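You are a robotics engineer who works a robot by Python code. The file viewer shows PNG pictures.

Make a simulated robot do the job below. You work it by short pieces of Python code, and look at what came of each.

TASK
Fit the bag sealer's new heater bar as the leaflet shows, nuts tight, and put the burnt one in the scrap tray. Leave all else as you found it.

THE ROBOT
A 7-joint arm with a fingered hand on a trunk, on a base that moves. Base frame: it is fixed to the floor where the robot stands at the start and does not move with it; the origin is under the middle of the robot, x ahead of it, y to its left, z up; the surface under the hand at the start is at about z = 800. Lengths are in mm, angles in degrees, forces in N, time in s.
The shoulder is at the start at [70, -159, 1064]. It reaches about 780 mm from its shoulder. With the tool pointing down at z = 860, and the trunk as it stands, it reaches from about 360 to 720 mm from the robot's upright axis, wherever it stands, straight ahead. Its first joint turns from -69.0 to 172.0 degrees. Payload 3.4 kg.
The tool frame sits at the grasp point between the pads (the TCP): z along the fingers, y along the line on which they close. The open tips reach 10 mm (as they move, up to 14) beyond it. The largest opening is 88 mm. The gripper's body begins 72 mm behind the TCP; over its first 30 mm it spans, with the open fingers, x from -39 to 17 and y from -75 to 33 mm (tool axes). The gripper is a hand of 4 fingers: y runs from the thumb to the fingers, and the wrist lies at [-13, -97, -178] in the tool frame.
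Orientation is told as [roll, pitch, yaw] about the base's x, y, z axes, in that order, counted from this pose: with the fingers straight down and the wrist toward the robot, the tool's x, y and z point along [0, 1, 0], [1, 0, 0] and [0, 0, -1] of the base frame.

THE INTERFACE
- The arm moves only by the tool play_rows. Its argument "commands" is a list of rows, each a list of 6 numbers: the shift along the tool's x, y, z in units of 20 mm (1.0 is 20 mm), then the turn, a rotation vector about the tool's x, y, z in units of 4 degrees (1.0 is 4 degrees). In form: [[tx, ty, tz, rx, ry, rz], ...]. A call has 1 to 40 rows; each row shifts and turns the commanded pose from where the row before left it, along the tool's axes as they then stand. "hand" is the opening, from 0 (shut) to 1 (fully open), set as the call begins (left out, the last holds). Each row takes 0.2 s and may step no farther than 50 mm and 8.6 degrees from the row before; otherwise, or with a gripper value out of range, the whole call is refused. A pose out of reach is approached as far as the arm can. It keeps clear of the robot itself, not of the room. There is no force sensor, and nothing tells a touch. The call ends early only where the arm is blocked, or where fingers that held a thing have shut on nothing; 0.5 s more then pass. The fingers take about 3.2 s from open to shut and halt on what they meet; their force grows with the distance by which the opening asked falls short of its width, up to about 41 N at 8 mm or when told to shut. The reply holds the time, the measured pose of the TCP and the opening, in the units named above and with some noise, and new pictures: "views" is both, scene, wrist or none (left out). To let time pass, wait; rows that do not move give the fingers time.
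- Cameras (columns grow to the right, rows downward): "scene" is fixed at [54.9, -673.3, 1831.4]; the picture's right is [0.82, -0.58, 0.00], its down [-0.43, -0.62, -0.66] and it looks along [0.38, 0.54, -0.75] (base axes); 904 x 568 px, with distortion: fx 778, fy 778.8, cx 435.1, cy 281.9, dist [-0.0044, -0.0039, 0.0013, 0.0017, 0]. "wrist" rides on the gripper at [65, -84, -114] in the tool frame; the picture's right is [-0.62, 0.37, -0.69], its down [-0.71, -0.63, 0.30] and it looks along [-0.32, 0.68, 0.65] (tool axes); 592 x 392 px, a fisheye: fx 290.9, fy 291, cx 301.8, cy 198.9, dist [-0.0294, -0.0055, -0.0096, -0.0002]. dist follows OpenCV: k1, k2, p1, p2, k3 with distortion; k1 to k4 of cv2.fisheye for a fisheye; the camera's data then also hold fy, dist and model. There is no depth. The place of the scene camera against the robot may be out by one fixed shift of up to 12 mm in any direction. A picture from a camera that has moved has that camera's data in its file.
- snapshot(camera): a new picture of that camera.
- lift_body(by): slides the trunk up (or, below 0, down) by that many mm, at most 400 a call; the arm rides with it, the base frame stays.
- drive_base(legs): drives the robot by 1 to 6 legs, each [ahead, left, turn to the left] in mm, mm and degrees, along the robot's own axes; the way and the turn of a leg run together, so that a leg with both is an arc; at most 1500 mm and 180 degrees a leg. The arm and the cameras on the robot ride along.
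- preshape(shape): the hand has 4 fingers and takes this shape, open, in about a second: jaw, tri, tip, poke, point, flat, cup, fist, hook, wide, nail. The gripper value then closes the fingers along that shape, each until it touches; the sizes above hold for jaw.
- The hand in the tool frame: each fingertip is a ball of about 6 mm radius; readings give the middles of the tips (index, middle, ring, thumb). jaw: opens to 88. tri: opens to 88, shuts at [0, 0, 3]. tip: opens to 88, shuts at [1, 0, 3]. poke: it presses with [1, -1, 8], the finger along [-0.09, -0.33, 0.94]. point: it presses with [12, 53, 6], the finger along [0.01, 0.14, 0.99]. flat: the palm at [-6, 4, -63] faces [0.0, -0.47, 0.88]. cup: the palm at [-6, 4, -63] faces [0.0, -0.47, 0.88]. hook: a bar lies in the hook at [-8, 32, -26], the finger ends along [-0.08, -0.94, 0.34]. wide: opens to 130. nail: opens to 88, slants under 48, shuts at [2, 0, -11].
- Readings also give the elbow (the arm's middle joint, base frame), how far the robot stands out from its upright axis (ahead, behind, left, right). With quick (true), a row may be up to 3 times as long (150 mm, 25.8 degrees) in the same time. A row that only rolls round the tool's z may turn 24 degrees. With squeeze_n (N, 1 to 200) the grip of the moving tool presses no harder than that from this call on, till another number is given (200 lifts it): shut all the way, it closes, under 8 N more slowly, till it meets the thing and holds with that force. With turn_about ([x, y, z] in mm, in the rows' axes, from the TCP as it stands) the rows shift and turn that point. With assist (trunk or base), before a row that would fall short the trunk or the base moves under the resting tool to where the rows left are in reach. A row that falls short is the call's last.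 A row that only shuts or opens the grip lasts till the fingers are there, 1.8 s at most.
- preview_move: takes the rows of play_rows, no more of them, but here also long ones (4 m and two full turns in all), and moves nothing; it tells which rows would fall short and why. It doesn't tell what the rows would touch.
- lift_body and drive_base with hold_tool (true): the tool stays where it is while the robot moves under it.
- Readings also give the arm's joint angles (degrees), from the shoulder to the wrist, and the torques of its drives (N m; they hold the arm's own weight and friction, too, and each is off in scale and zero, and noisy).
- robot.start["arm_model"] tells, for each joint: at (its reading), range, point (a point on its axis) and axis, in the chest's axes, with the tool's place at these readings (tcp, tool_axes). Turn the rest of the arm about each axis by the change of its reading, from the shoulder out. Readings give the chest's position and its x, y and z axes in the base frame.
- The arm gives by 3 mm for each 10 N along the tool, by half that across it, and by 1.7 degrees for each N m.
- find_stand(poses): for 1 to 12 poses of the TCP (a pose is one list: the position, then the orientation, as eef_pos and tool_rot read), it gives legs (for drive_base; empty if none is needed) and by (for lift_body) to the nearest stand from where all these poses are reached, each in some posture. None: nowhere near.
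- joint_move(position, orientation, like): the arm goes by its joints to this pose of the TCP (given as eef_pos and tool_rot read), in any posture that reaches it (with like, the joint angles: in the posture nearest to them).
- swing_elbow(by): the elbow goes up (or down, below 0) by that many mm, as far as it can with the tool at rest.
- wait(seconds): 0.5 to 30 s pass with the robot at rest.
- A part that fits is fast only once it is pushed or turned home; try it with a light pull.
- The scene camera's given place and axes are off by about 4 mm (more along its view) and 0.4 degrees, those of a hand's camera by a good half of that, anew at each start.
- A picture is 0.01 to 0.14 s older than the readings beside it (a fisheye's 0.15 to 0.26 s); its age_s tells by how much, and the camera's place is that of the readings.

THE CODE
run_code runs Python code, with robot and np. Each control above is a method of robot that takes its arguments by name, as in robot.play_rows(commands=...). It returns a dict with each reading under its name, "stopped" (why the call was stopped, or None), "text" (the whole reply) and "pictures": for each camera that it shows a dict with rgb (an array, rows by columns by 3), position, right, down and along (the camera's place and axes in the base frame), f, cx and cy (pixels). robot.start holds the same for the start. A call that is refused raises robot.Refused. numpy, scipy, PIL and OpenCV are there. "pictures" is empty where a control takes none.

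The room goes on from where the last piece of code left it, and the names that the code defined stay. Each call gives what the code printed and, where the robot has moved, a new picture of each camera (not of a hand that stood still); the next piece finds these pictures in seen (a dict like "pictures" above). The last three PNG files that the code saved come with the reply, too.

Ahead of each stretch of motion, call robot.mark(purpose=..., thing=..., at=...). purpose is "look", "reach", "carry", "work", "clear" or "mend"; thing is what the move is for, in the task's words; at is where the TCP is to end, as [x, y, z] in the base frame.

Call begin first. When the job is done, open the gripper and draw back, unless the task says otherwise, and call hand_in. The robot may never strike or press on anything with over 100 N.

Request:
begin()

```text
The code runs in /workdir/runs/start0.
clock: 0.0
eef_pos: [480.9, -263.6, 970.9]
tool_rot: [0.0, -0.1, 0.0]
opening: 87.6
shape: jaw
fingertips: [[5.1, 48.5, 1.8], [-8.9, 49.9, 2.9], [-22.3, 50.6, -0.8], [-0.1, -49.7, 1.1]]
joint angles: [169.1, 16.1, -14.0, 117.4, -0.3, -12.7, -20.9]
joint torques: [7.47, -3.24, 1.09, -3.8, 0.08, 0.36, 0.0]
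elbow: [145.6, -242.5, 1319.8]
trunk travel left (down, up): [-687.0, 153.0]
robot x, y, heading: [1.1, -0.5, -0.2]
stands out: [545.0, 225.0, 225.0, 323.0]
chest position: [0.7, -1.4, 1064.5]
chest axes: [[1.0, 0.0, -0.0003], [0.0, 1.0, 0.0012], [0.0003, -0.0012, 1.0]]
at 0 s; pictures: scene, wrist
```

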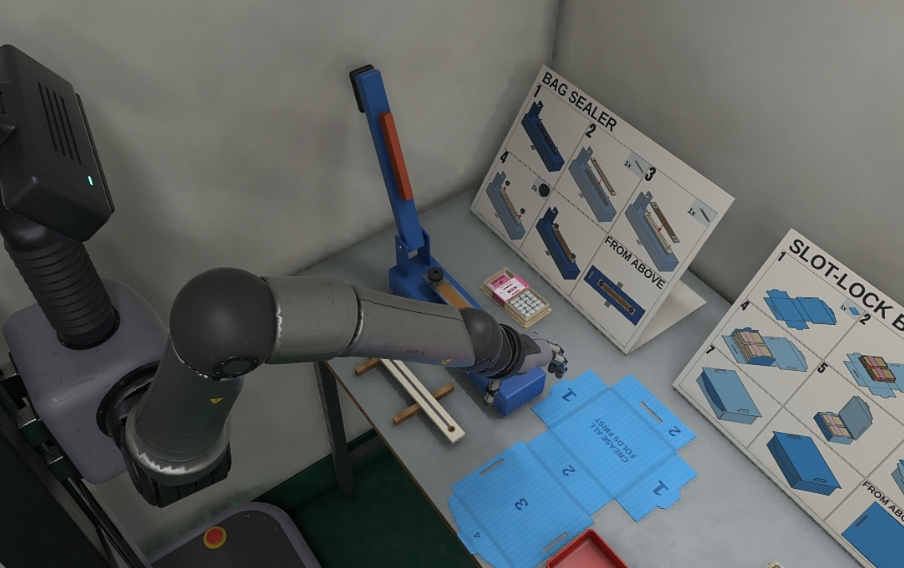

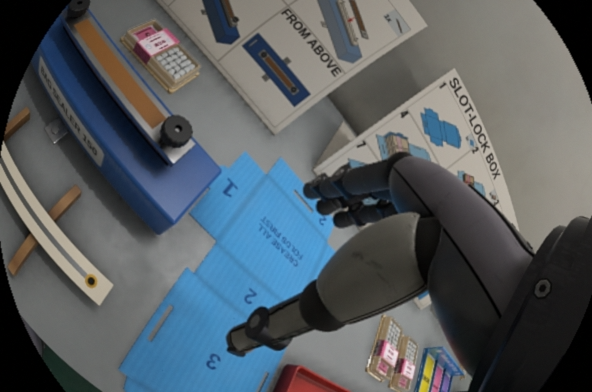

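```python
from PIL import Image
import cv2
print(robot.start.keys())
for k,v in robot.start.items():
    if k not in('pictures',): print(k, v)
P=robot.start['pictures']
for c in P:
    print(c,{k:v for k,v in P[c].items() if k!='rgb'})
def crop(rgb,box,s,name):
    im=Image.fromarray(rgb).crop(box)
    im=im.resize((int(im.width*s),int(im.height*s)),Image.BICUBIC); im.save(name)
crop(P['scene']['rgb'],(460,50,750,360),4,'a.png')
crop(P['scene']['rgb'],(330,220,600,460),4,'b.png')
crop(P['wrist']['rgb'],(0,0,330,330),3.5,'c.png')
```

```text
dict_keys(['stopped', 'text', 'clock', 'eef_pos', 'tool_rot', 'opening', 'shape', 'fingertips', 'joint angles', 'joint torques', 'elbow', 'trunk travel left (down, up)', 'robot x, y, heading', 'stands out', 'chest position', 'chest axes', 'pictures', 'arm_model'])
stopped None
text clock: 0.0
eef_pos: [480.9, -263.6, 970.9]
tool_rot: [0.0, -0.1, 0.0]
opening: 87.6
shape: jaw
fingertips: [[5.1, 48.5, 1.8], [-8.9, 49.9, 2.9], [-22.3, 50.6, -0.8], [-0.1, -49.7, 1.1]]
joint angles: [169.1, 16.1, -14.0, 117.4, -0.3, -12.7, -20.9]
joint torques: [7.47, -3.24, 1.09, -3.8, 0.08, 0.36, 0.0]
elbow: [145.6, -242.5, 1319.8]
trunk travel left (down, up): [-687.0, 153.0]
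robot x, y, heading: [1.1, -0.5, -0.2]
stands out: [545.0, 225.0, 225.0, 323.0]
chest position: [0.7, -1.4, 1064.5]
chest axes: [[1.0, 0.0, -0.0003], [0.0, 1.0, 0.0012], [0.0003, -0.0012, 1.0]]
clock 0.0
eef_pos [480.9, -263.6, 970.9]
tool_rot [0.0, -0.1, 0.0]
opening 87.6
shape jaw
fingertips [[5.1, 48.5, 1.8], [-8.9, 49.9, 2.9], [-22.3, 50.6, -0.8], [-0.1, -49.7, 1.1]]
joint angles [169.1, 16.1, -14.0, 117.4, -0.3, -12.7, -20.9]
joint torques [7.47, -3.24, 1.09, -3.8, 0.08, 0.36, 0.0]
elbow [145.6, -242.5, 1319.8]
trunk travel left (down, up) [-687.0, 153.0]
robot x, y, heading [1.1, -0.5, -0.2]
stands out [545.0, 225.0, 225.0, 323.0]
chest position [0.7, -1.4, 1064.5]
chest axes [[1.0, 0.0, -0.0003], [0.0, 1.0, 0.0012], [0.0003, -0.0012, 1.0]]
arm_model {'at': [169.12, 16.08, -14.02, 117.41, -0.35, -12.7, -20.86], 'range': [[-66.0, 170.0], [-23.0, 147.0], [-147.0, 147.0], [2.0, 144.0], [-164.0, 164.0], [-115.0, 115.0], [-172.0, 172.0]], 'point': [[69.7, -90.8, 0.4], [69.7, -157.5, 0.5], [84.9, -180.6, 79.7], [147.2, -241.3, 257.4], [234.4, -258.8, 216.8], [383.7, -274.7, 86.6], [416.8, -274.8, 42.7]], 'axis': [[0.0, -1.0, 0.0012], [0.9821, -0.0002, -0.1885], [0.1811, -0.2758, 0.944], [0.2885, 0.9325, 0.2171], [0.7512, -0.0799, -0.6552], [-0.2849, -0.9347, -0.2127], [0.6019, -0.0018, -0.7985]], 'slides': [False, False, False, False, False, False, False], 'tcp': [480.7, -262.5, -91.2], 'tool_axes': [[0.0006, 1.0, -0.0018], [1.0, -0.0006, 0.0002], [0.0002, -0.0018, -1.0]]}
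scene {'position': array([  54.9, -673.3, 1831.4]), 'right': array([ 0.8171, -0.5765,  0.    ]), 'down': array([-0.4343, -0.6156, -0.6576]), 'along': array([ 0.3791,  0.5373, -0.7534]), 'f': 778.0, 'cx': 435.1, 'cy': 281.9, 'fy': 778.8, 'dist': array([-0.0044, -0.0039,  0.0013,  0.0017,  0.    ]), 'model': 'radial', 'age_s': 0.036}
wrist {'position': array([ 398. , -198. , 1086.7]), 'right': array([ 0.3688, -0.6209,  0.6918]), 'down': array([-0.6295, -0.7144, -0.3056]), 'along': array([ 0.6838, -0.3229, -0.6543]), 'f': 290.9, 'cx': 301.8, 'cy': 198.9, 'fy': 291.0, 'dist': array([-0.0294, -0.0055, -0.0096, -0.0002]), 'model': 'fisheye', 'age_s': 0.188}
at 0 s; pictures: a.png, b.png, c.png
```

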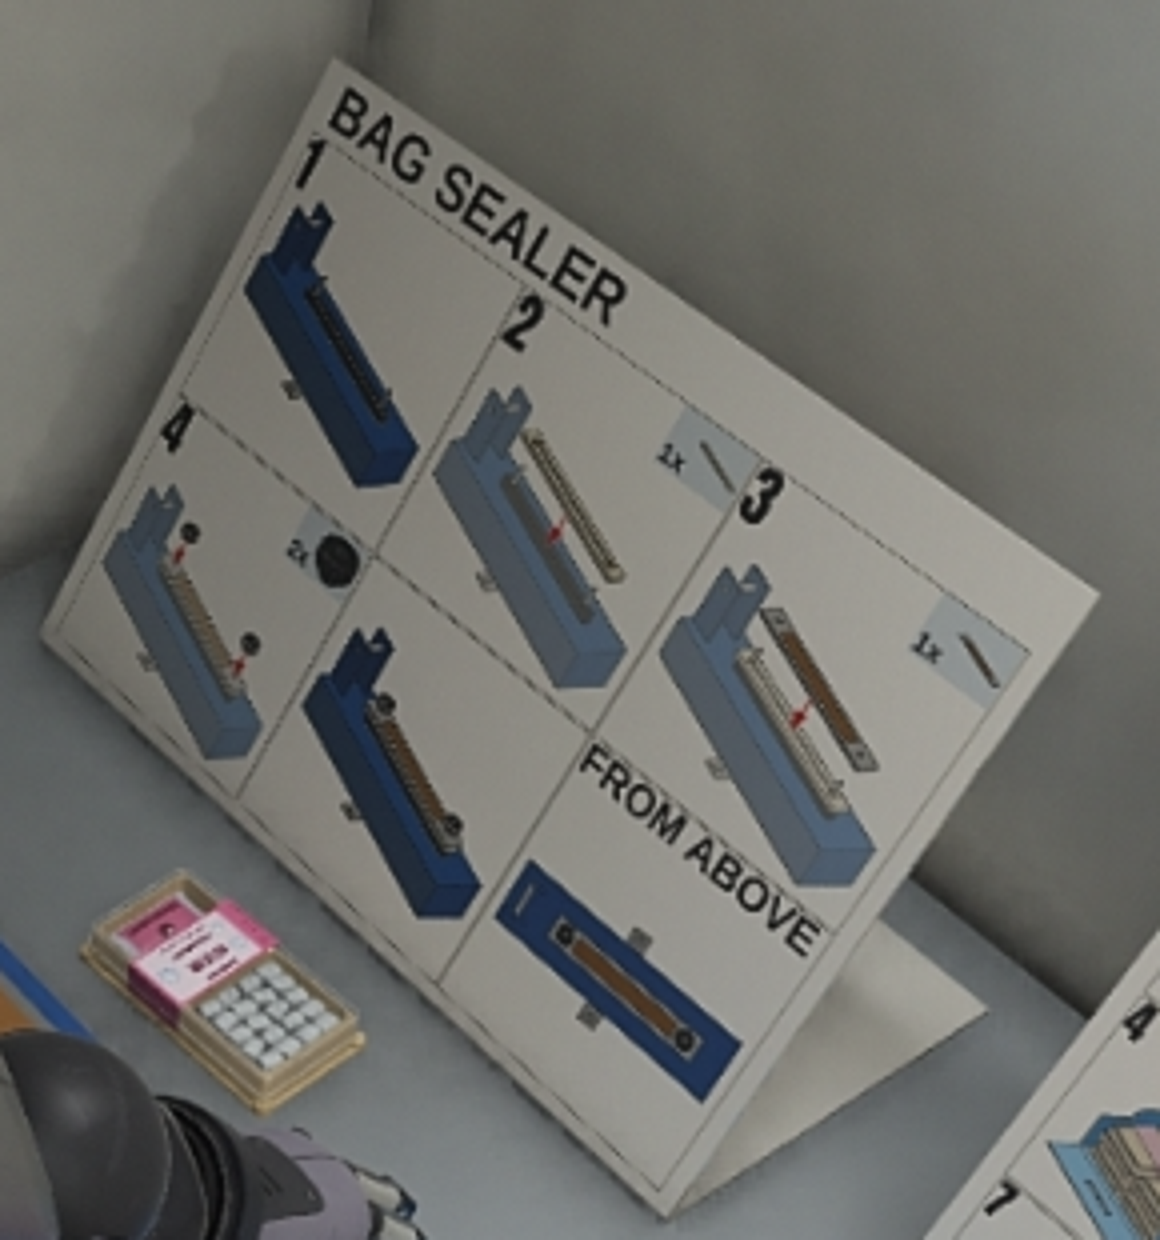

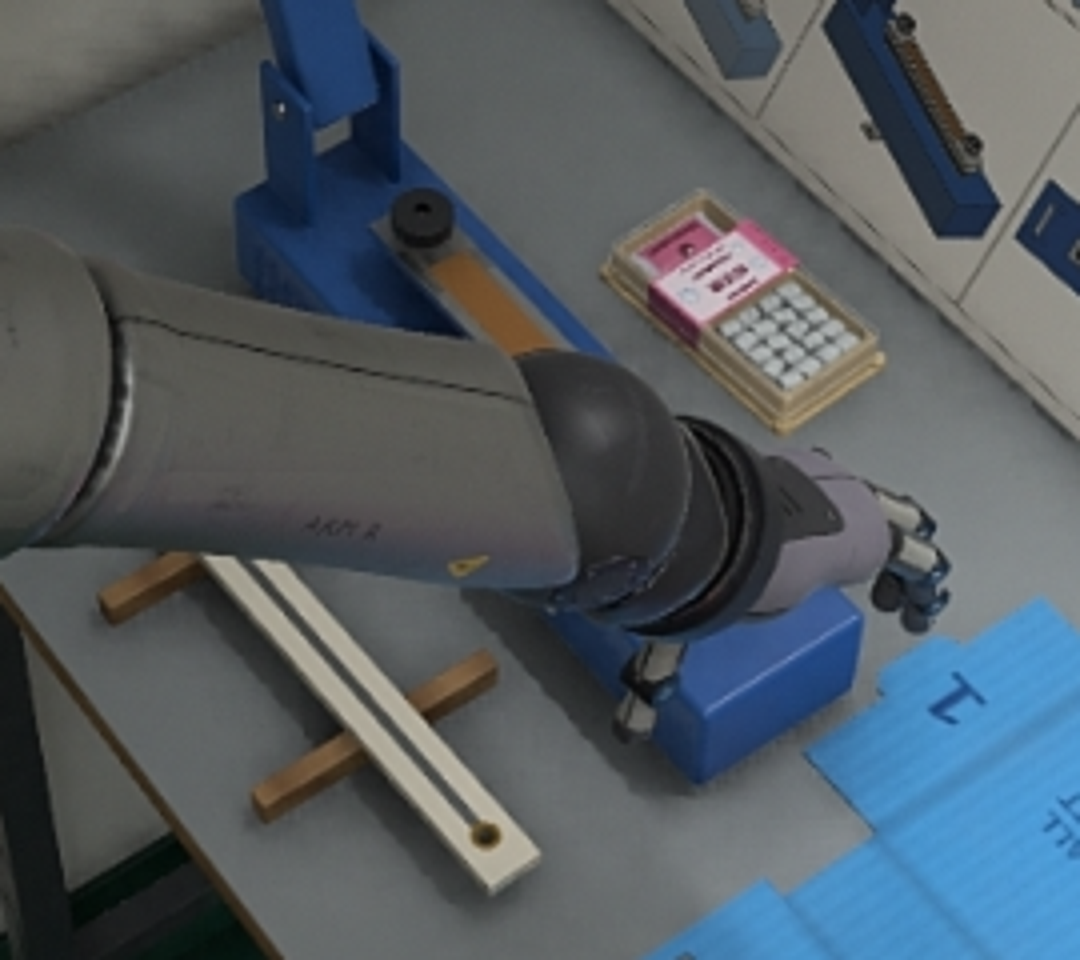

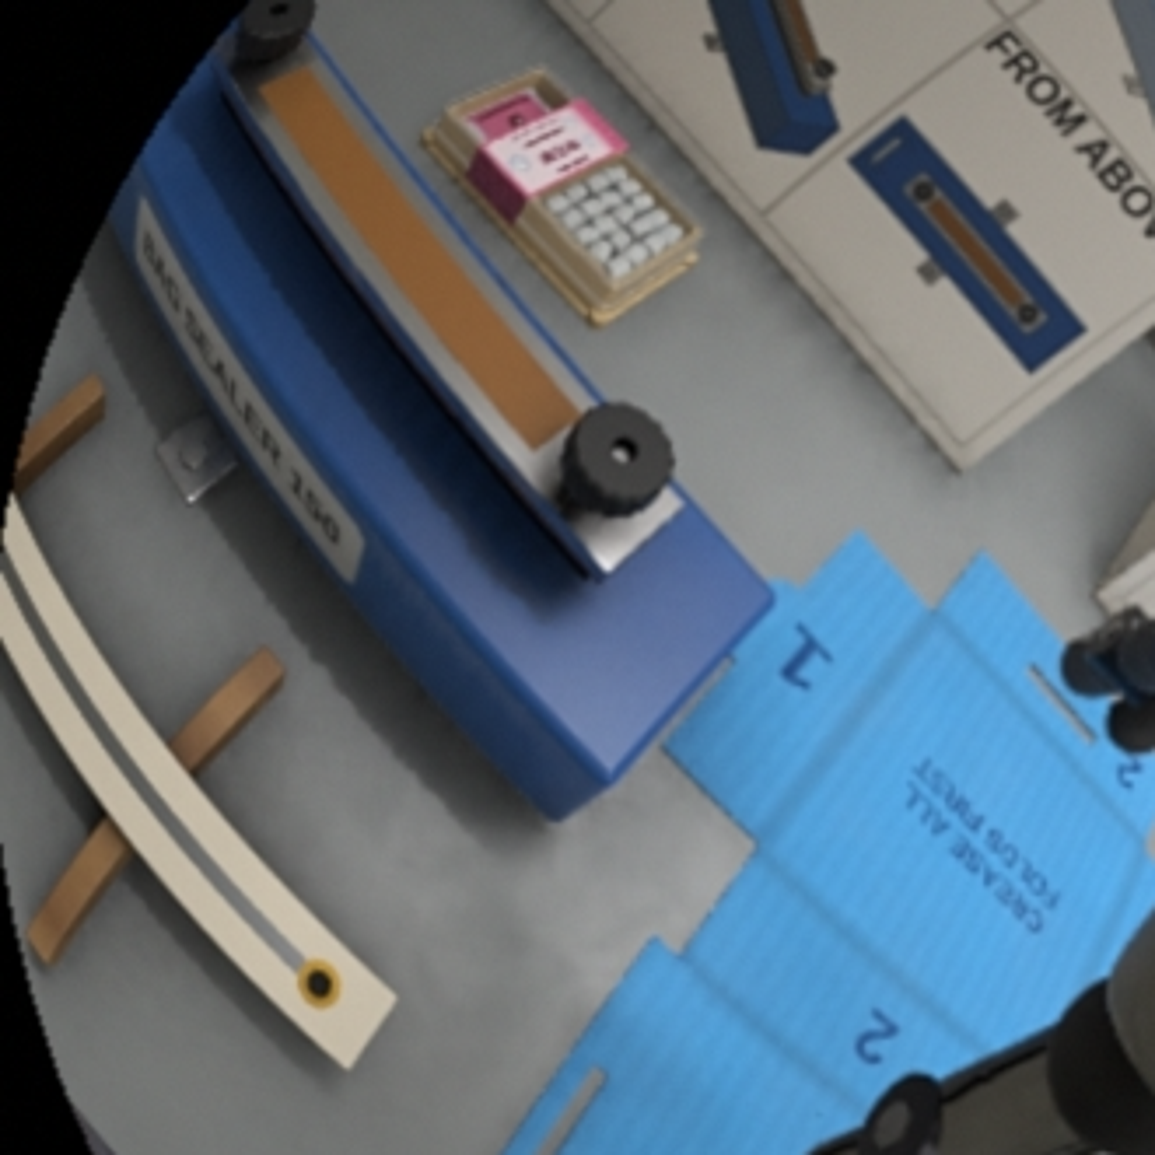

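```python
from scipy.spatial.transform import Rotation as Rot
def avg(cam,n=8):
    ims=[];p=None
    for i in range(n):
        p=robot.snapshot(camera=cam)['pictures'][cam]; ims.append(p['rgb'].astype(np.float32))
    q=dict(p); q['rgb']=np.clip(np.mean(ims,0),0,255).astype(np.uint8); return q
def K(p): return np.array([[p['f'],0,p['cx']],[0,p.get('fy',p['f']),p['cy']],[0,0,1.]])
def Rc(p): return np.array([p['right'],p['down'],p['along']]).T
def ray(p,uv):
    a=np.array(uv,float).reshape(-1,1,2)
    if p['model']=='fisheye': n=cv2.fisheye.undistortPoints(a,K(p),np.array(p['dist']))
    else: n=cv2.undistortPoints(a,K(p),np.array(p['dist']))
    n=n.reshape(-1,2); d=np.c_[n,np.ones(len(n))]@Rc(p).T
    d/=np.linalg.norm(d,axis=1)[:,None]
    return d[0] if np.ndim(uv)==1 else d
def proj(p,X):
    X=np.array(X,float); c=(X.reshape(-1,3)-p['position'])@Rc(p)
    if p['model']=='fisheye':
        r=np.hypot(c[:,0],c[:,1]); th=np.arctan2(r,c[:,2]); k=p['dist']
        td=th*(1+k[0]*th**2+k[1]*th**4+k[2]*th**6+k[3]*th**8)
        s=td/np.maximum(r,1e-9); uv=np.c_[c[:,0]*s*p['f']+p['cx'],c[:,1]*s*p['fy']+p['cy']]
    else:
        uv=cv2.projectPoints(c,np.zeros(3),np.zeros(3),K(p),np.array(p['dist']))[0].reshape(-1,2)
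    return uv[0] if X.ndim==1 else uv
def onz(p,uv,z):
    d=ray(p,uv); o=p['position']
    if d.ndim==1: return o+d*(z-o[2])/d[2]
    return o+d*((z-o[2])/d[:,2])[:,None]
def tri(*obs):
    A=np.zeros((3,3));b=np.zeros(3)
    for p,uv in obs:
        d=ray(p,uv);M=np.eye(3)-np.outer(d,d);A+=M;b+=M@p['position']
    X=np.linalg.solve(A,b)
    res=[np.linalg.norm((np.eye(3)-np.outer(ray(p,uv),ray(p,uv)))@(X-p['position'])) for p,uv in obs]
    return X.round(1),np.round(res,1)
np.set_printoptions(suppress=True,precision=2,linewidth=150)
S0=avg('scene',12);W0=avg('wrist',8)
def crop(rgb,box,s,name,gain=1,grid=None):
    if isinstance(rgb,dict): rgb=rgb['rgb']
    a=(255*(rgb/255.)**(1/gain)).astype(np.uint8)
    im=Image.fromarray(a).crop(box)
    im=im.resize((int(im.width*s),int(im.height*s)),Image.BICUBIC)
    if grid:
        from PIL import ImageDraw
        d=ImageDraw.Draw(im)
        for u in range(-(-box[0]//grid)*grid,box[2],grid):
            x=(u+.5-box[0])*s; d.line([x,0,x,8],fill=(255,255,0)); d.text((x+2,8),str(u),fill=(255,255,0))
            for v in range(-(-box[1]//grid)*grid,box[3],grid):
                y=(v+.5-box[1])*s; d.ellipse([x-1,y-1,x+1,y+1],fill=(255,255,0))
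        for v in range(-(-box[1]//grid)*grid,box[3],grid):
            y=(v+.5-box[1])*s; d.line([0,y,8,y],fill=(255,255,0)); d.text((10,y-5),str(v),fill=(255,255,0))
    im.save(name)
crop(S0,(500,80,730,290),5.5,'a.png',1.3)
crop(S0,(470,150,670,340),6,'b.png',1.3)
crop(S0,(340,220,560,460),5,'c.png',1.3,20)
print(W0['position'])
```

```text
[ 398.  -198.  1086.7]
at 0 s; pictures: a.png, b.png, c.png
```

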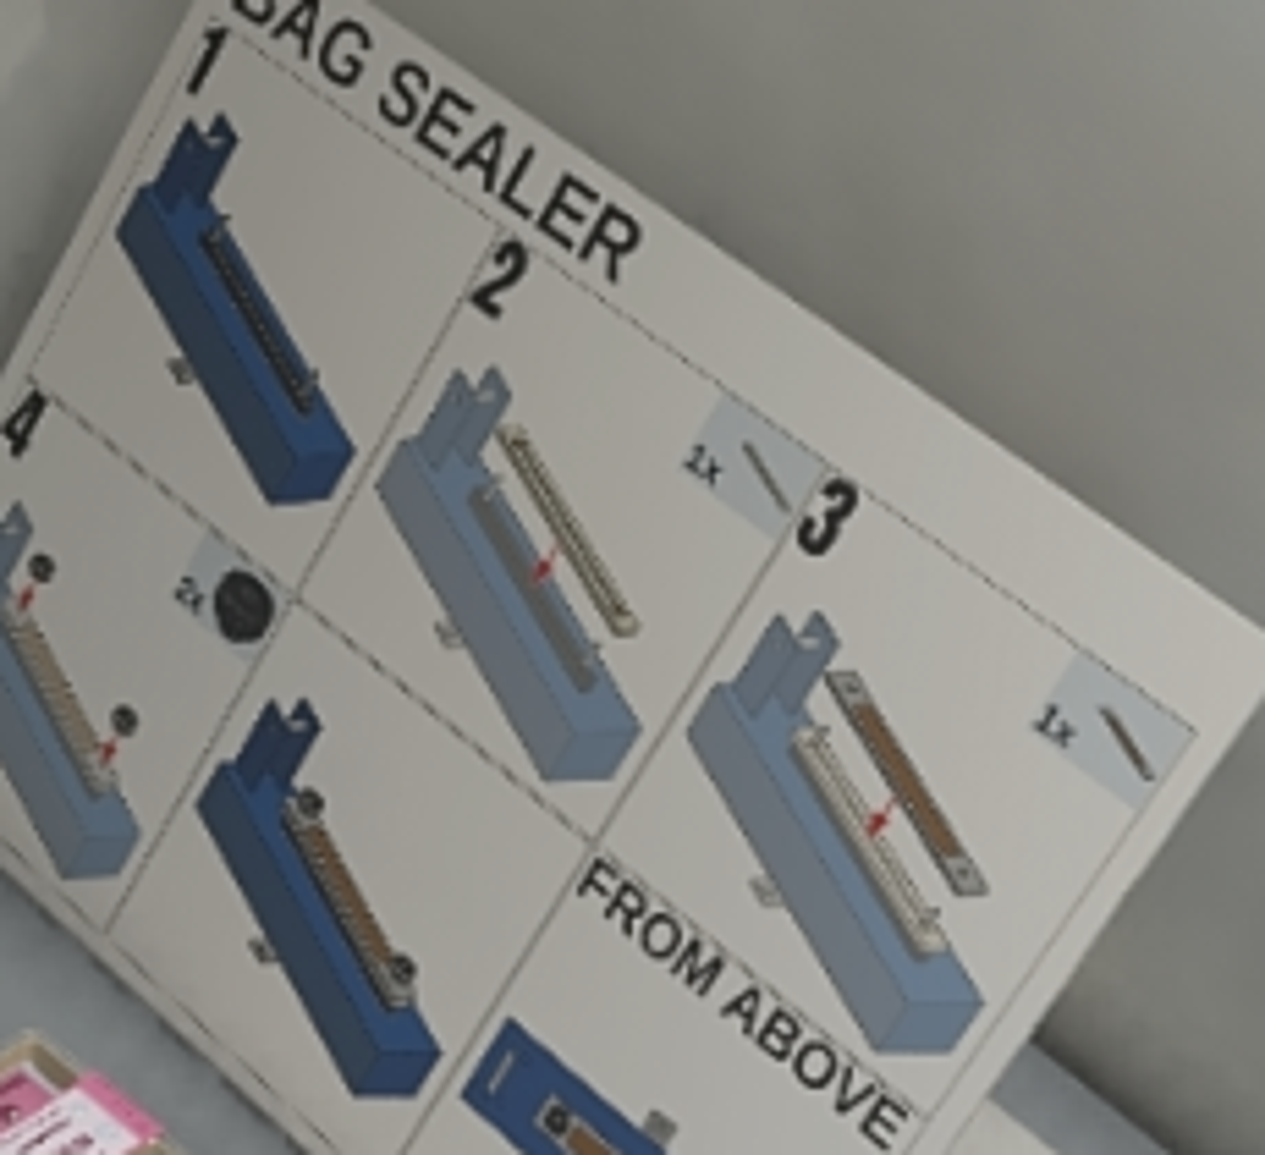

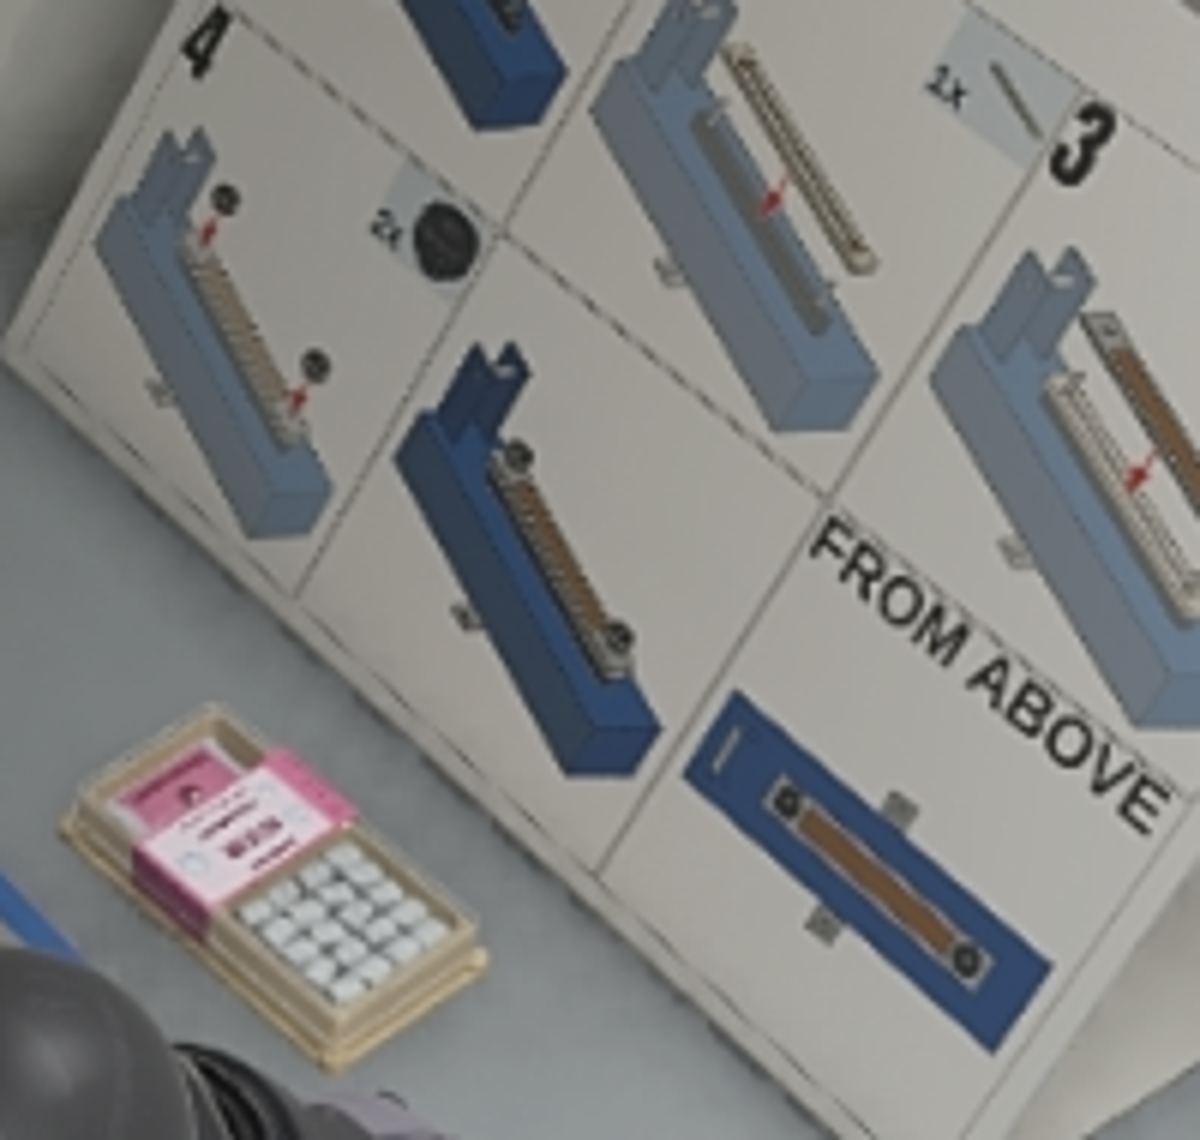

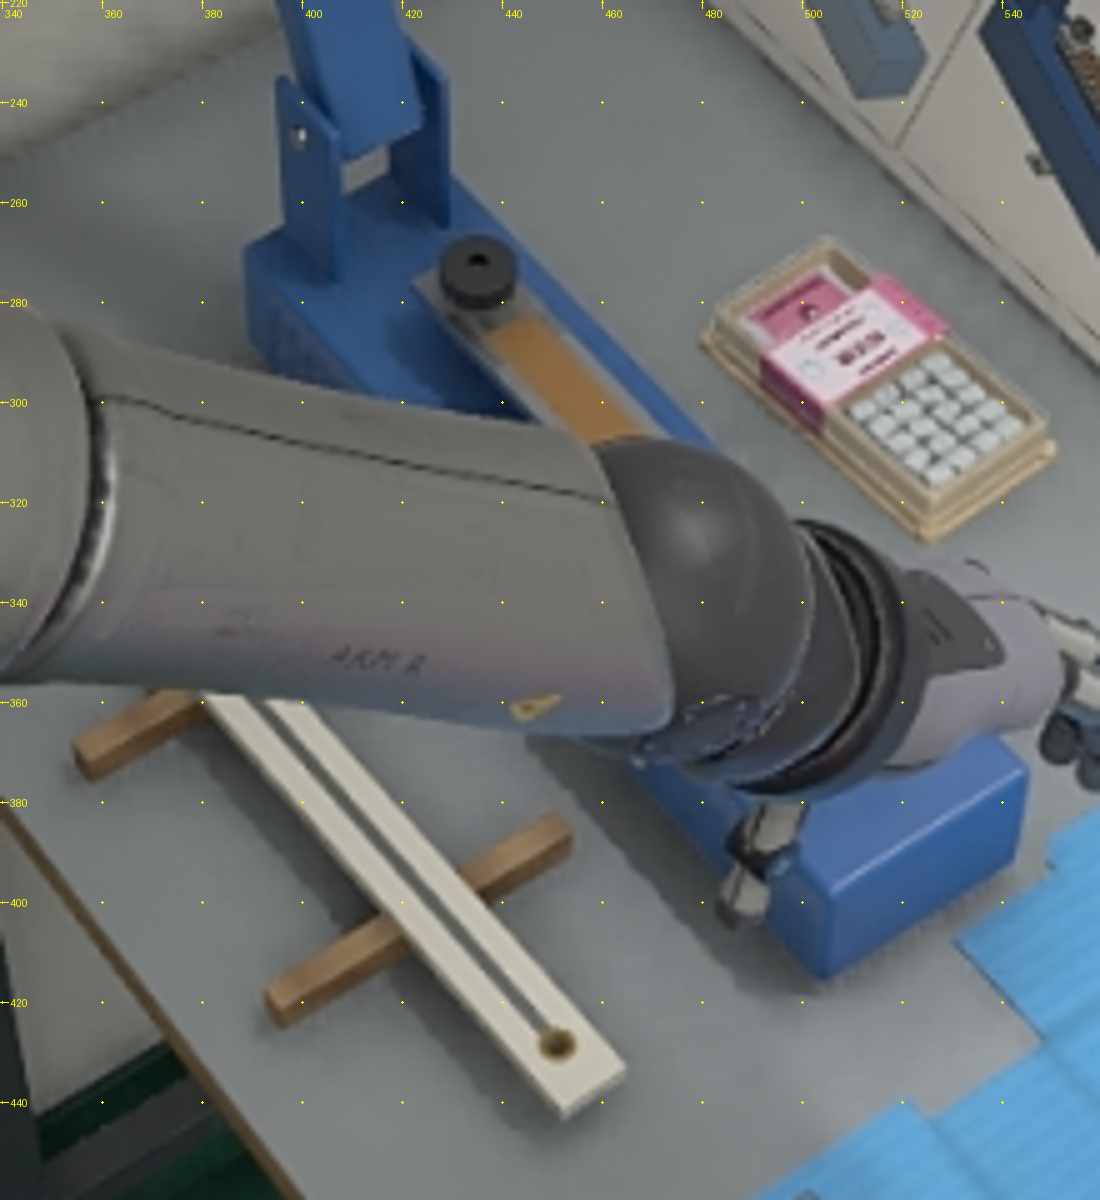

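```python
def sp(x,y): return (340+x/5-.5,220+y/5-.5)
def wp(x,y): return (x/3.5-.5,y/3.5-.5)
pts={'nutA top':(sp(478,261),wp(279,9)),'eyelet':(sp(557,1043),wp(319,985)),'barc1':(sp(563,1105),wp(349,1070)),'barc2':(sp(626,1069),wp(397,998)),
'body top near':(sp(830,893),wp(610,783)),'body top far':(sp(1028,768),wp(775,600)),'body bot near':(sp(826,982),wp(555,823)),
'card':(sp(955,942),wp(663,746)),'card2':(sp(905,1102),wp(655,937)),'calc':(sp(927,540),wp(597,324)),'dowel':(sp(557,813),wp(268,648)),
'tape1':(sp(486,338),wp(259,88)),'tape2':(sp(531,314),wp(308,65))}
for k,(a,b) in pts.items(): print(k,*tri((S0,a),(W0,b)))
def topview(p,z,xr,yr,s,name,gain=1.2,grid=50):
    # image: up=+x, left=+y
    xs=np.arange(xr[1],xr[0],-1/s);ys=np.arange(yr[1],yr[0],-1/s)
    Y,X=np.meshgrid(ys,xs)
    uv=proj(p,np.c_[X.ravel(),Y.ravel(),np.full(X.size,z)]).reshape(X.shape+(2,)).astype(np.float32)
    a=(255*(p['rgb']/255.)**(1/gain)).astype(np.uint8)
    im=Image.fromarray(cv2.remap(a,uv[...,0],uv[...,1],cv2.INTER_CUBIC))
    from PIL import ImageDraw
    d=ImageDraw.Draw(im)
    if grid:
      gx=range(int(np.ceil(xr[0]/grid))*grid,int(xr[1])+1,grid); gy=range(int(np.ceil(yr[0]/grid))*grid,int(yr[1])+1,grid)
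      for x in gx:
        d.text((2,(xr[1]-x)*s-5),str(x),fill=(255,255,0))
        for y in gy:
            u,v=(yr[1]-y)*s,(xr[1]-x)*s; d.line([u-3,v,u+3,v],fill=(255,255,0));d.line([u,v-3,u,v+3],fill=(255,255,0))
      for y in gy: d.text(((yr[1]-y)*s-8,2),str(y),fill=(255,255,0))
    if name: im.save(name)
    return im
topview(S0,800,(200,850),(-700,250),1.3,'a.png')
topview(W0,800,(200,850),(-900,250),1.1,'b.png')
```

```text
nutA top [524.3  -6.5 921.2] [0.9 0.9]
eyelet [ 417.7 -197.7  816. ] [1.2 1.2]
barc1 [ 406.2 -216.5  818.1] [1.2 1.2]
barc2 [ 430.6 -215.5  813. ] [0.8 0.8]
body top near [ 503.2 -219.6  849.7] [0.6 0.6]
body top far [ 579.9 -219.4  851.2] [1.2 1.2]
body bot near [ 505.2 -219.7  797. ] [0.3 0.3]
card [ 550.  -229.8  793.9] [1.4 1.4]
card2 [ 500.4 -265.2  795.6] [0.8 0.8]
calc [ 642.4 -102.4  797.4] [3.2 3.2]
dowel [ 474.5 -120.8  795. ] [0.8 0.8]
tape1 [510.5 -30.3 916.1] [0.9 0.9]
tape2 [529.2 -27.  912.4] [1.7 1.7]
at 0 s; pictures: a.png, b.png
```

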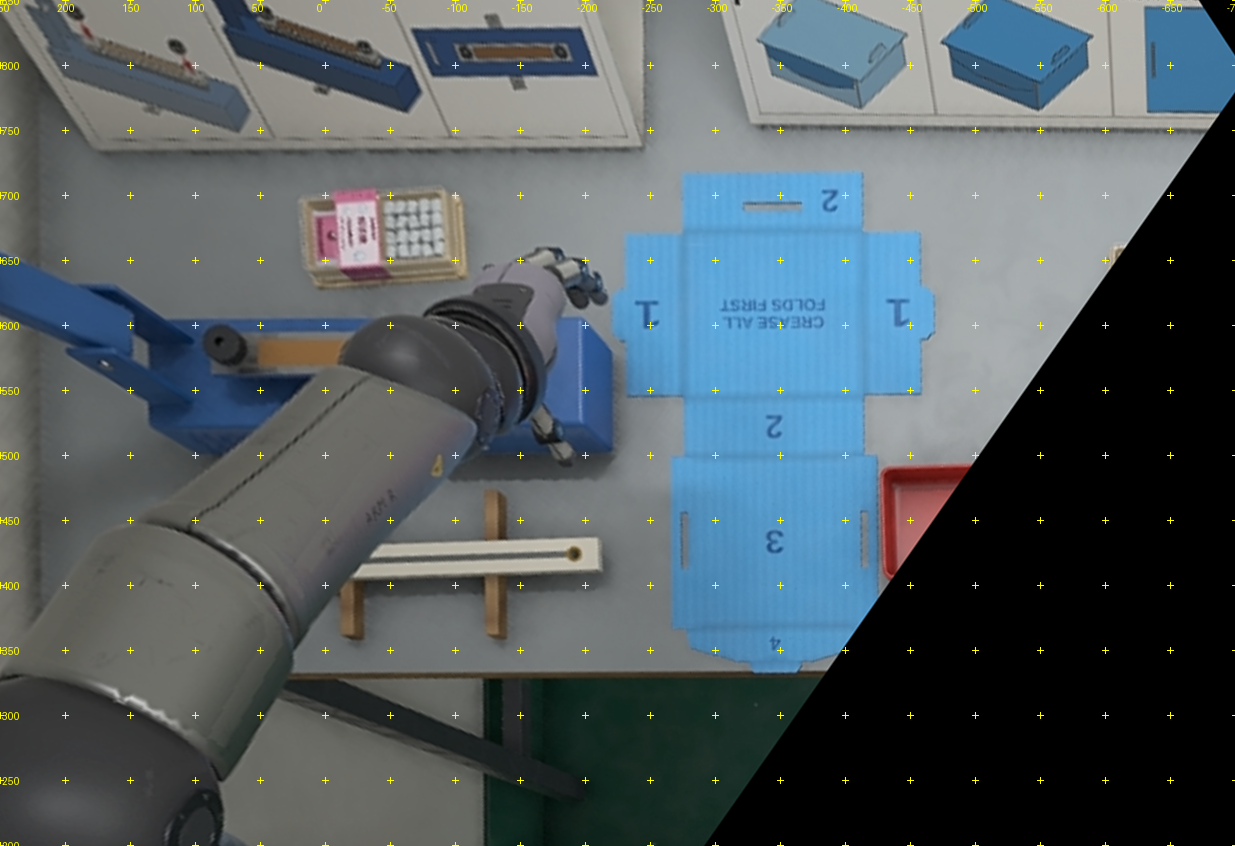

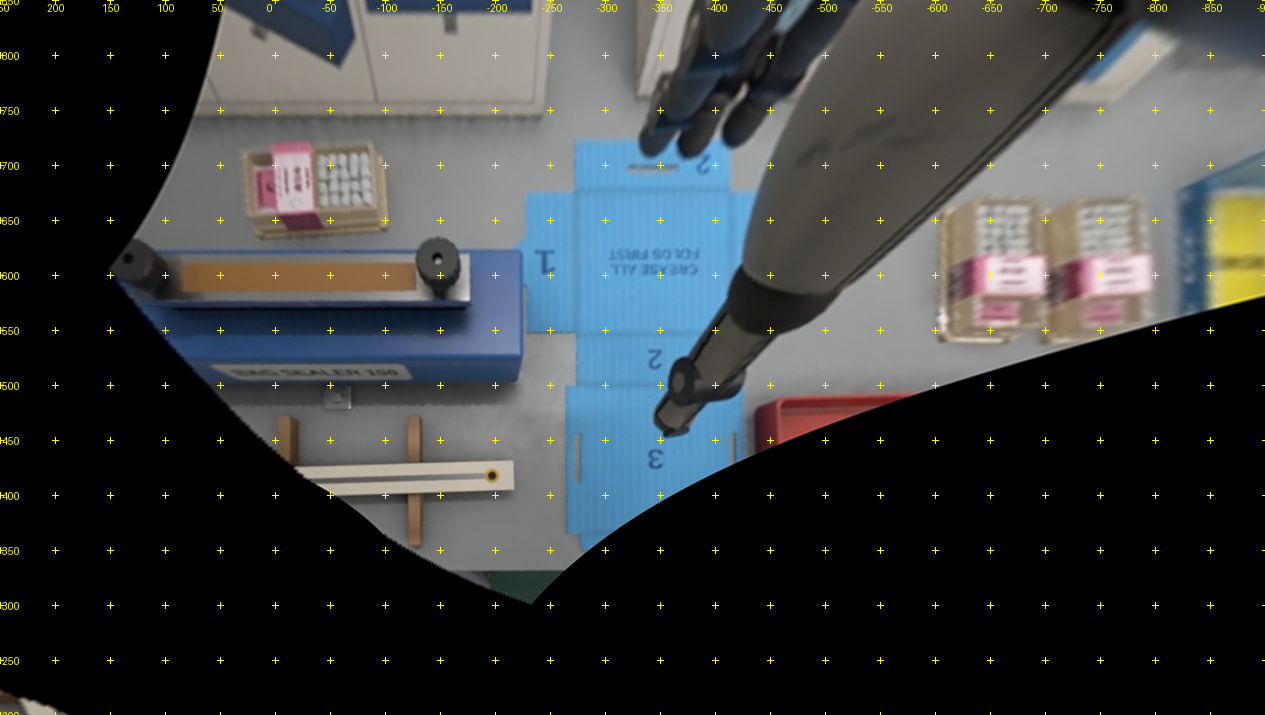

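```python
R0=np.array([[0,1,0],[1,0,0],[0,0,-1.]]).T
def Rof(rpy): return Rot.from_euler('xyz',rpy,degrees=True).as_matrix()@R0
def rpyof(R): return Rot.from_matrix(R@R0.T).as_euler('xyz',degrees=True)
def onx(p,uv,x):
    d=ray(p,uv);o=p['position'];return o+d*(x-o[0])/d[0]
for n,uv in dict(b1=sp(283,228),b2=sp(338,282),b3=sp(448,226),corner=sp(245,252)).items(): print(n,onz(S0,uv,850))
for n,uv in dict(levbot=sp(382,143),levtop=(370,70),pad0=(404,197),pad1=(386,114),nutA=sp(478,261)).items(): print(n,onx(S0,uv,541.5))
print('nutB',onx(W0,wp(624,451),541.5),'nutA',onx(W0,wp(279,9),541.5))
def row(p0,Ra,p1,Rb):
    return list(Ra.T@(np.array(p1)-p0)/20)+list(np.degrees(Rot.from_matrix(Ra.T@Rb).as_rotvec())/4)
p0=np.array(robot.start['eef_pos']);Ra=Rof(robot.start['tool_rot'])
for nut in ([541,-165,893],[541,20,893]):
    for sg in (1,-1):
        rows=[row(p0,Ra,nut,R0)]+[[0,0,0,0,0,-sg*5]]*14
        r=robot.preview_move(commands=rows); print(nut,sg,r['text'])
print(r.keys())
```

```text
b1 [516.25  96.06 850.  ]
b2 [517.89  64.78 850.  ]
b3 [562.8   64.33 850.  ]
corner [499.66  94.29 850.  ]
levbot [541.5   71.52 897.76]
levtop [ 541.5   181.55 1179.99]
pad0 [541.5  102.14 989.05]
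pad1 [ 541.5   143.16 1124.96]
nutA [541.5   16.36 889.55]
nutB [ 541.5  -164.56  897.07] nutA [541.5   21.31 897.57]
[541, -165, 893] 1 would fall short: row 11, 12, 13, 14, 15 (row 11: joint 6, 7 at its end (1 is at the shoulder); short by 2.0 mm and 14.0 degrees; another posture of the arm reaches the last pose; with assist the robot looks for a place from which the rows are in reach)
fingertips at the last pose, as now bent (base frame): [[554.0, -213.0, 892.0], [541.0, -216.0, 891.0], [527.0, -219.0, 894.0], [532.0, -116.0, 893.0]]
[541, -165, 893] -1 would fall short: row 3, 11, 12, 13, 14, 15 (row 3: the arm would meet the robot's body; short by 0.0 mm and 19.0 degrees; another posture of the arm reaches the last pose; with assist the robot looks for a place from which the rows are in reach)
fingertips at the last pose, as now bent (base frame): [[545.0, -116.0, 892.0], [559.0, -118.0, 891.0], [572.0, -120.0, 894.0], [532.0, -215.0, 893.0]]
[541, 20, 893] 1 would fall short: row 1, 9, 10, 11, 12, 13, 14, 15 (row 1: the arm would meet the robot's body; short by 71.0 mm and 0.0 degrees; another posture of the arm reaches the last pose; with assist the robot looks for a place from which the rows are in reach)
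fingertips at the last pose, as now bent (base frame): [[555.0, -28.0, 892.0], [541.0, -31.0, 891.0], [527.0, -34.0, 894.0], [532.0, 69.0, 893.0]]
[541, 20, 893] -1 would fall short: row 1, 8, 9, 10, 11, 12, 13, 14, 15 (row 1: the arm would meet the robot's body; short by 71.0 mm and 0.0 degrees; another posture of the arm reaches the last pose; with assist the robot looks for a place from which the rows are in reach)
fingertips at the last pose, as now bent (base frame): [[545.0, 69.0, 892.0], [559.0, 67.0, 891.0], [572.0, 65.0, 894.0], [532.0, -30.0, 893.0]]
dict_keys(['stopped', 'text', 'would fall short', 'fingertips at the last pose, as now bent (base frame)', 'pictures'])
at 0 s; pictures: scene, wrist
```

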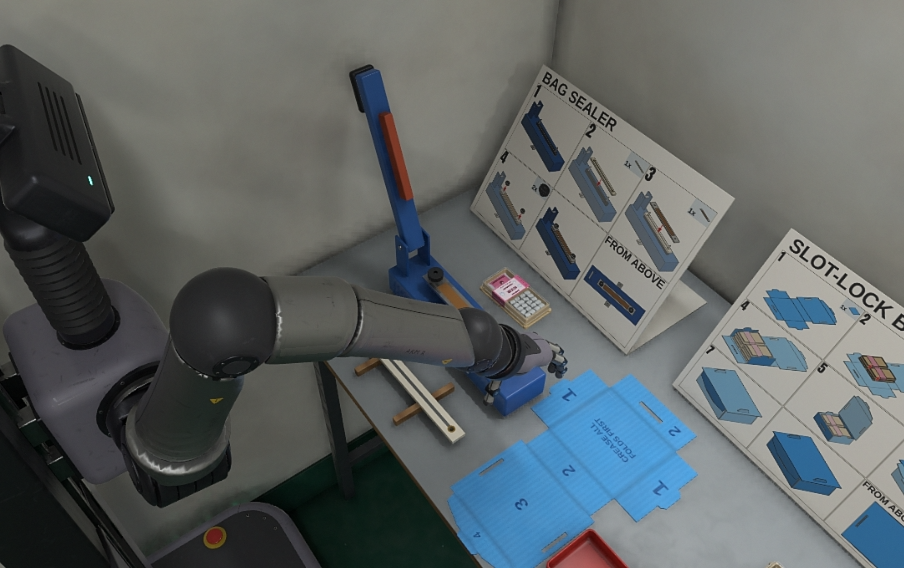

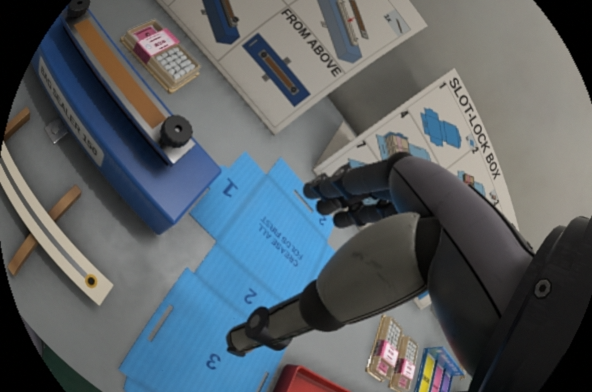

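```python
print(onz(S0,(300,473),0),onz(S0,(255,499),0),onz(S0,(370,432),0),onz(S0,(350,495),0))
def pathrows(p0,Ra,wps,step=20,ang=8):
    rows=[];p=np.array(p0,float);R=Ra
    for q,Rq in wps:
        q=np.array(q,float); rv=Rot.from_matrix(R.T@Rq).as_rotvec()
        n=int(max(1,np.ceil(np.linalg.norm(q-p)/step),np.ceil(np.degrees(np.linalg.norm(rv))/ang)))
        pp,RR=p,R
        for i in range(1,n+1):
            p2=p+(q-p)*i/n;R2=R@Rot.from_rotvec(rv*i/n).as_matrix()
            rows.append(row(pp,RR,p2,R2));pp,RR=p2,R2
        p,R=q,Rq
    return rows
Y=lambda a:Rof([0,0,a])
for nut in ([541,-165,893],[541,-72,880],[541,20,893],[416,-103,812],[370,-80,812],[445,-540,830],[450,70,810],[450,-240,810]):
    for sg in (1,-1):
        rows=pathrows(p0,Ra,[(nut,Y(60))],60,12);n=len(rows)
        rows+=[[0,0,0,0,0,-sg*2.5]]*14
        r=robot.preview_move(commands=rows); print(nut,sg,n,r['would fall short'])
```

```text
[316.12 300.71   0.  ] [188.93 302.99   0.  ] [527.24 298.42   0.  ] [390.07 174.55   0.  ]
[541, -165, 893] 1 6 row 19, 20 (row 19: joint 6, 7 at its end (1 is at the shoulder); short by 2.0 mm and 5.0 degrees; another posture of the arm reaches the last pose; with assist the robot looks for a place from which the rows are in reach)
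[541, -165, 893] -1 6 row 15 (row 15: the arm would meet the robot's body; short by 0.0 mm and 9.0 degrees; another posture of the arm reaches the last pose; with assist the robot looks for a place from which the rows are in reach)
[541, -72, 880] 1 6 row 18, 19, 20 (row 18: joint 6 at its end (1 is at the shoulder); short by 2.0 mm and 5.0 degrees; another posture of the arm reaches the last pose; with assist the robot looks for a place from which the rows are in reach)
Traceback (most recent call last):
  File "code5", line 19, in <module>
    r=robot.preview_move(commands=rows); print(nut,sg,n,r['would fall short'])
                                                        ~^^^^^^^^^^^^^^^^^^^^
KeyError: 'would fall short'
at 0 s; pictures: scene, wrist
```

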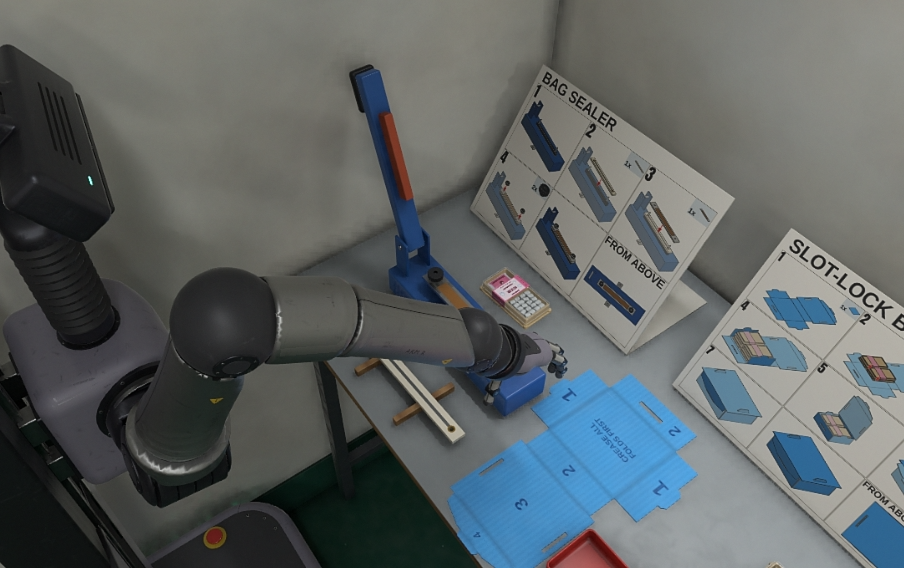

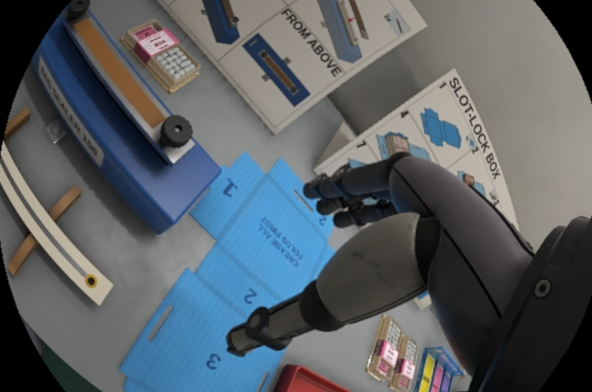

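```python
for nut in ([541,-72,880],[541,20,893],[416,-103,812],[370,-80,812],[445,-540,830],[450,70,810],[450,-240,810]):
    for sg in (1,-1):
        rows=pathrows(p0,Ra,[(nut,Y(60))],60,12);n=len(rows)
        rows+=[[0,0,0,0,0,-sg*2.5]]*14
        r=robot.preview_move(commands=rows); print(nut,sg,n,r.get('would fall short'))
am=robot.start['arm_model']
AP=np.array(am['point']);AA=np.array(am['axis']);AA/=np.linalg.norm(AA,axis=1)[:,None]
def fk(q,chest=(0.7,-1.4,1064.5)):
    R=np.eye(3);t=np.zeros(3);pts=[];axs=[]
    for i in range(7):
        pts.append(R@AP[i]+t+chest);axs.append(R@AA[i])
        Ri=Rot.from_rotvec(AA[i]*np.radians(q[i]-am['at'][i])).as_matrix()
        t=t+R@(AP[i]-Ri@AP[i]);R=R@Ri
    return R@np.array(am['tcp'])+t+chest,R@np.array(am['tool_axes']).T,np.array(pts),np.array(axs)
print(fk(am['at']))
```

```text
[541, -72, 880] 1 6 row 18, 19, 20 (row 18: joint 6 at its end (1 is at the shoulder); short by 2.0 mm and 5.0 degrees; another posture of the arm reaches the last pose; with assist the robot looks for a place from which the rows are in reach)
[541, -72, 880] -1 6 None
[541, 20, 893] 1 6 row 16, 17, 18, 19, 20 (row 16: the arm is stretched; short by 1.0 mm and 12.0 degrees; no clear posture reaches the last pose from here; it does with the base 100.0 mm ahead and 0.0 to the left; it does with the tool turned by [10.0, -28.0, 0.0] degrees about the base axes; with assist the robot looks for a place from which the rows are in reach)
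[541, 20, 893] -1 6 row 11 (row 11: the arm would meet the robot's body; short by 0.0 mm and 5.0 degrees; another posture of the arm reaches the last pose; with assist the robot looks for a place from which the rows are in reach)
[416, -103, 812] 1 6 None
[416, -103, 812] -1 6 None
[370, -80, 812] 1 6 None
[370, -80, 812] -1 6 row 11, 12, 13 (row 11: joint 4 at its end (1 is at the shoulder); short by 3.0 mm and 11.0 degrees; another posture of the arm reaches the last pose; with assist the robot looks for a place from which the rows are in reach)
[445, -540, 830] 1 6 row 6, 7, 8, 9, 10, 11, 12, 13, 14, 15, 16, 17, 18, 19, 20 (row 6: the arm is stretched; short by 8.0 mm and 1.0 degrees; another posture of the arm reaches the last pose; with assist the robot looks for a place from which the rows are in reach)
[445, -540, 830] -1 6 row 6 (row 6: the arm is stretched; short by 8.0 mm and 1.0 degrees; another posture of the arm reaches the last pose; with assist the robot looks for a place from which the rows are in reach)
[450, 70, 810] 1 7 None
[450, 70, 810] -1 7 None
[450, -240, 810] 1 6 None
[450, -240, 810] -1 6 None
(array([ 481.4, -263.9,  973.3]), array([[ 0.,  1.,  0.],
       [ 1., -0., -0.],
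       [-0.,  0., -1.]]), array([[  70.4,  -92.2, 1064.9],
       [  70.4, -158.9, 1065. ],
       [  85.6, -182. , 1144.2],
       [ 147.9, -242.7, 1321.9],
       [ 235.1, -260.2, 1281.3],
       [ 384.4, -276.1, 1151.1],
       [ 417.5, -276.2, 1107.2]]), array([[ 0.  , -1.  ,  0.  ],
       [ 0.98, -0.  , -0.19],
       [ 0.18, -0.28,  0.94],
       [ 0.29,  0.93,  0.22],
       [ 0.75, -0.08, -0.66],
       [-0.28, -0.93, -0.21],
       [ 0.6 , -0.  , -0.8 ]]))
at 0 s; pictures: scene, wrist
```

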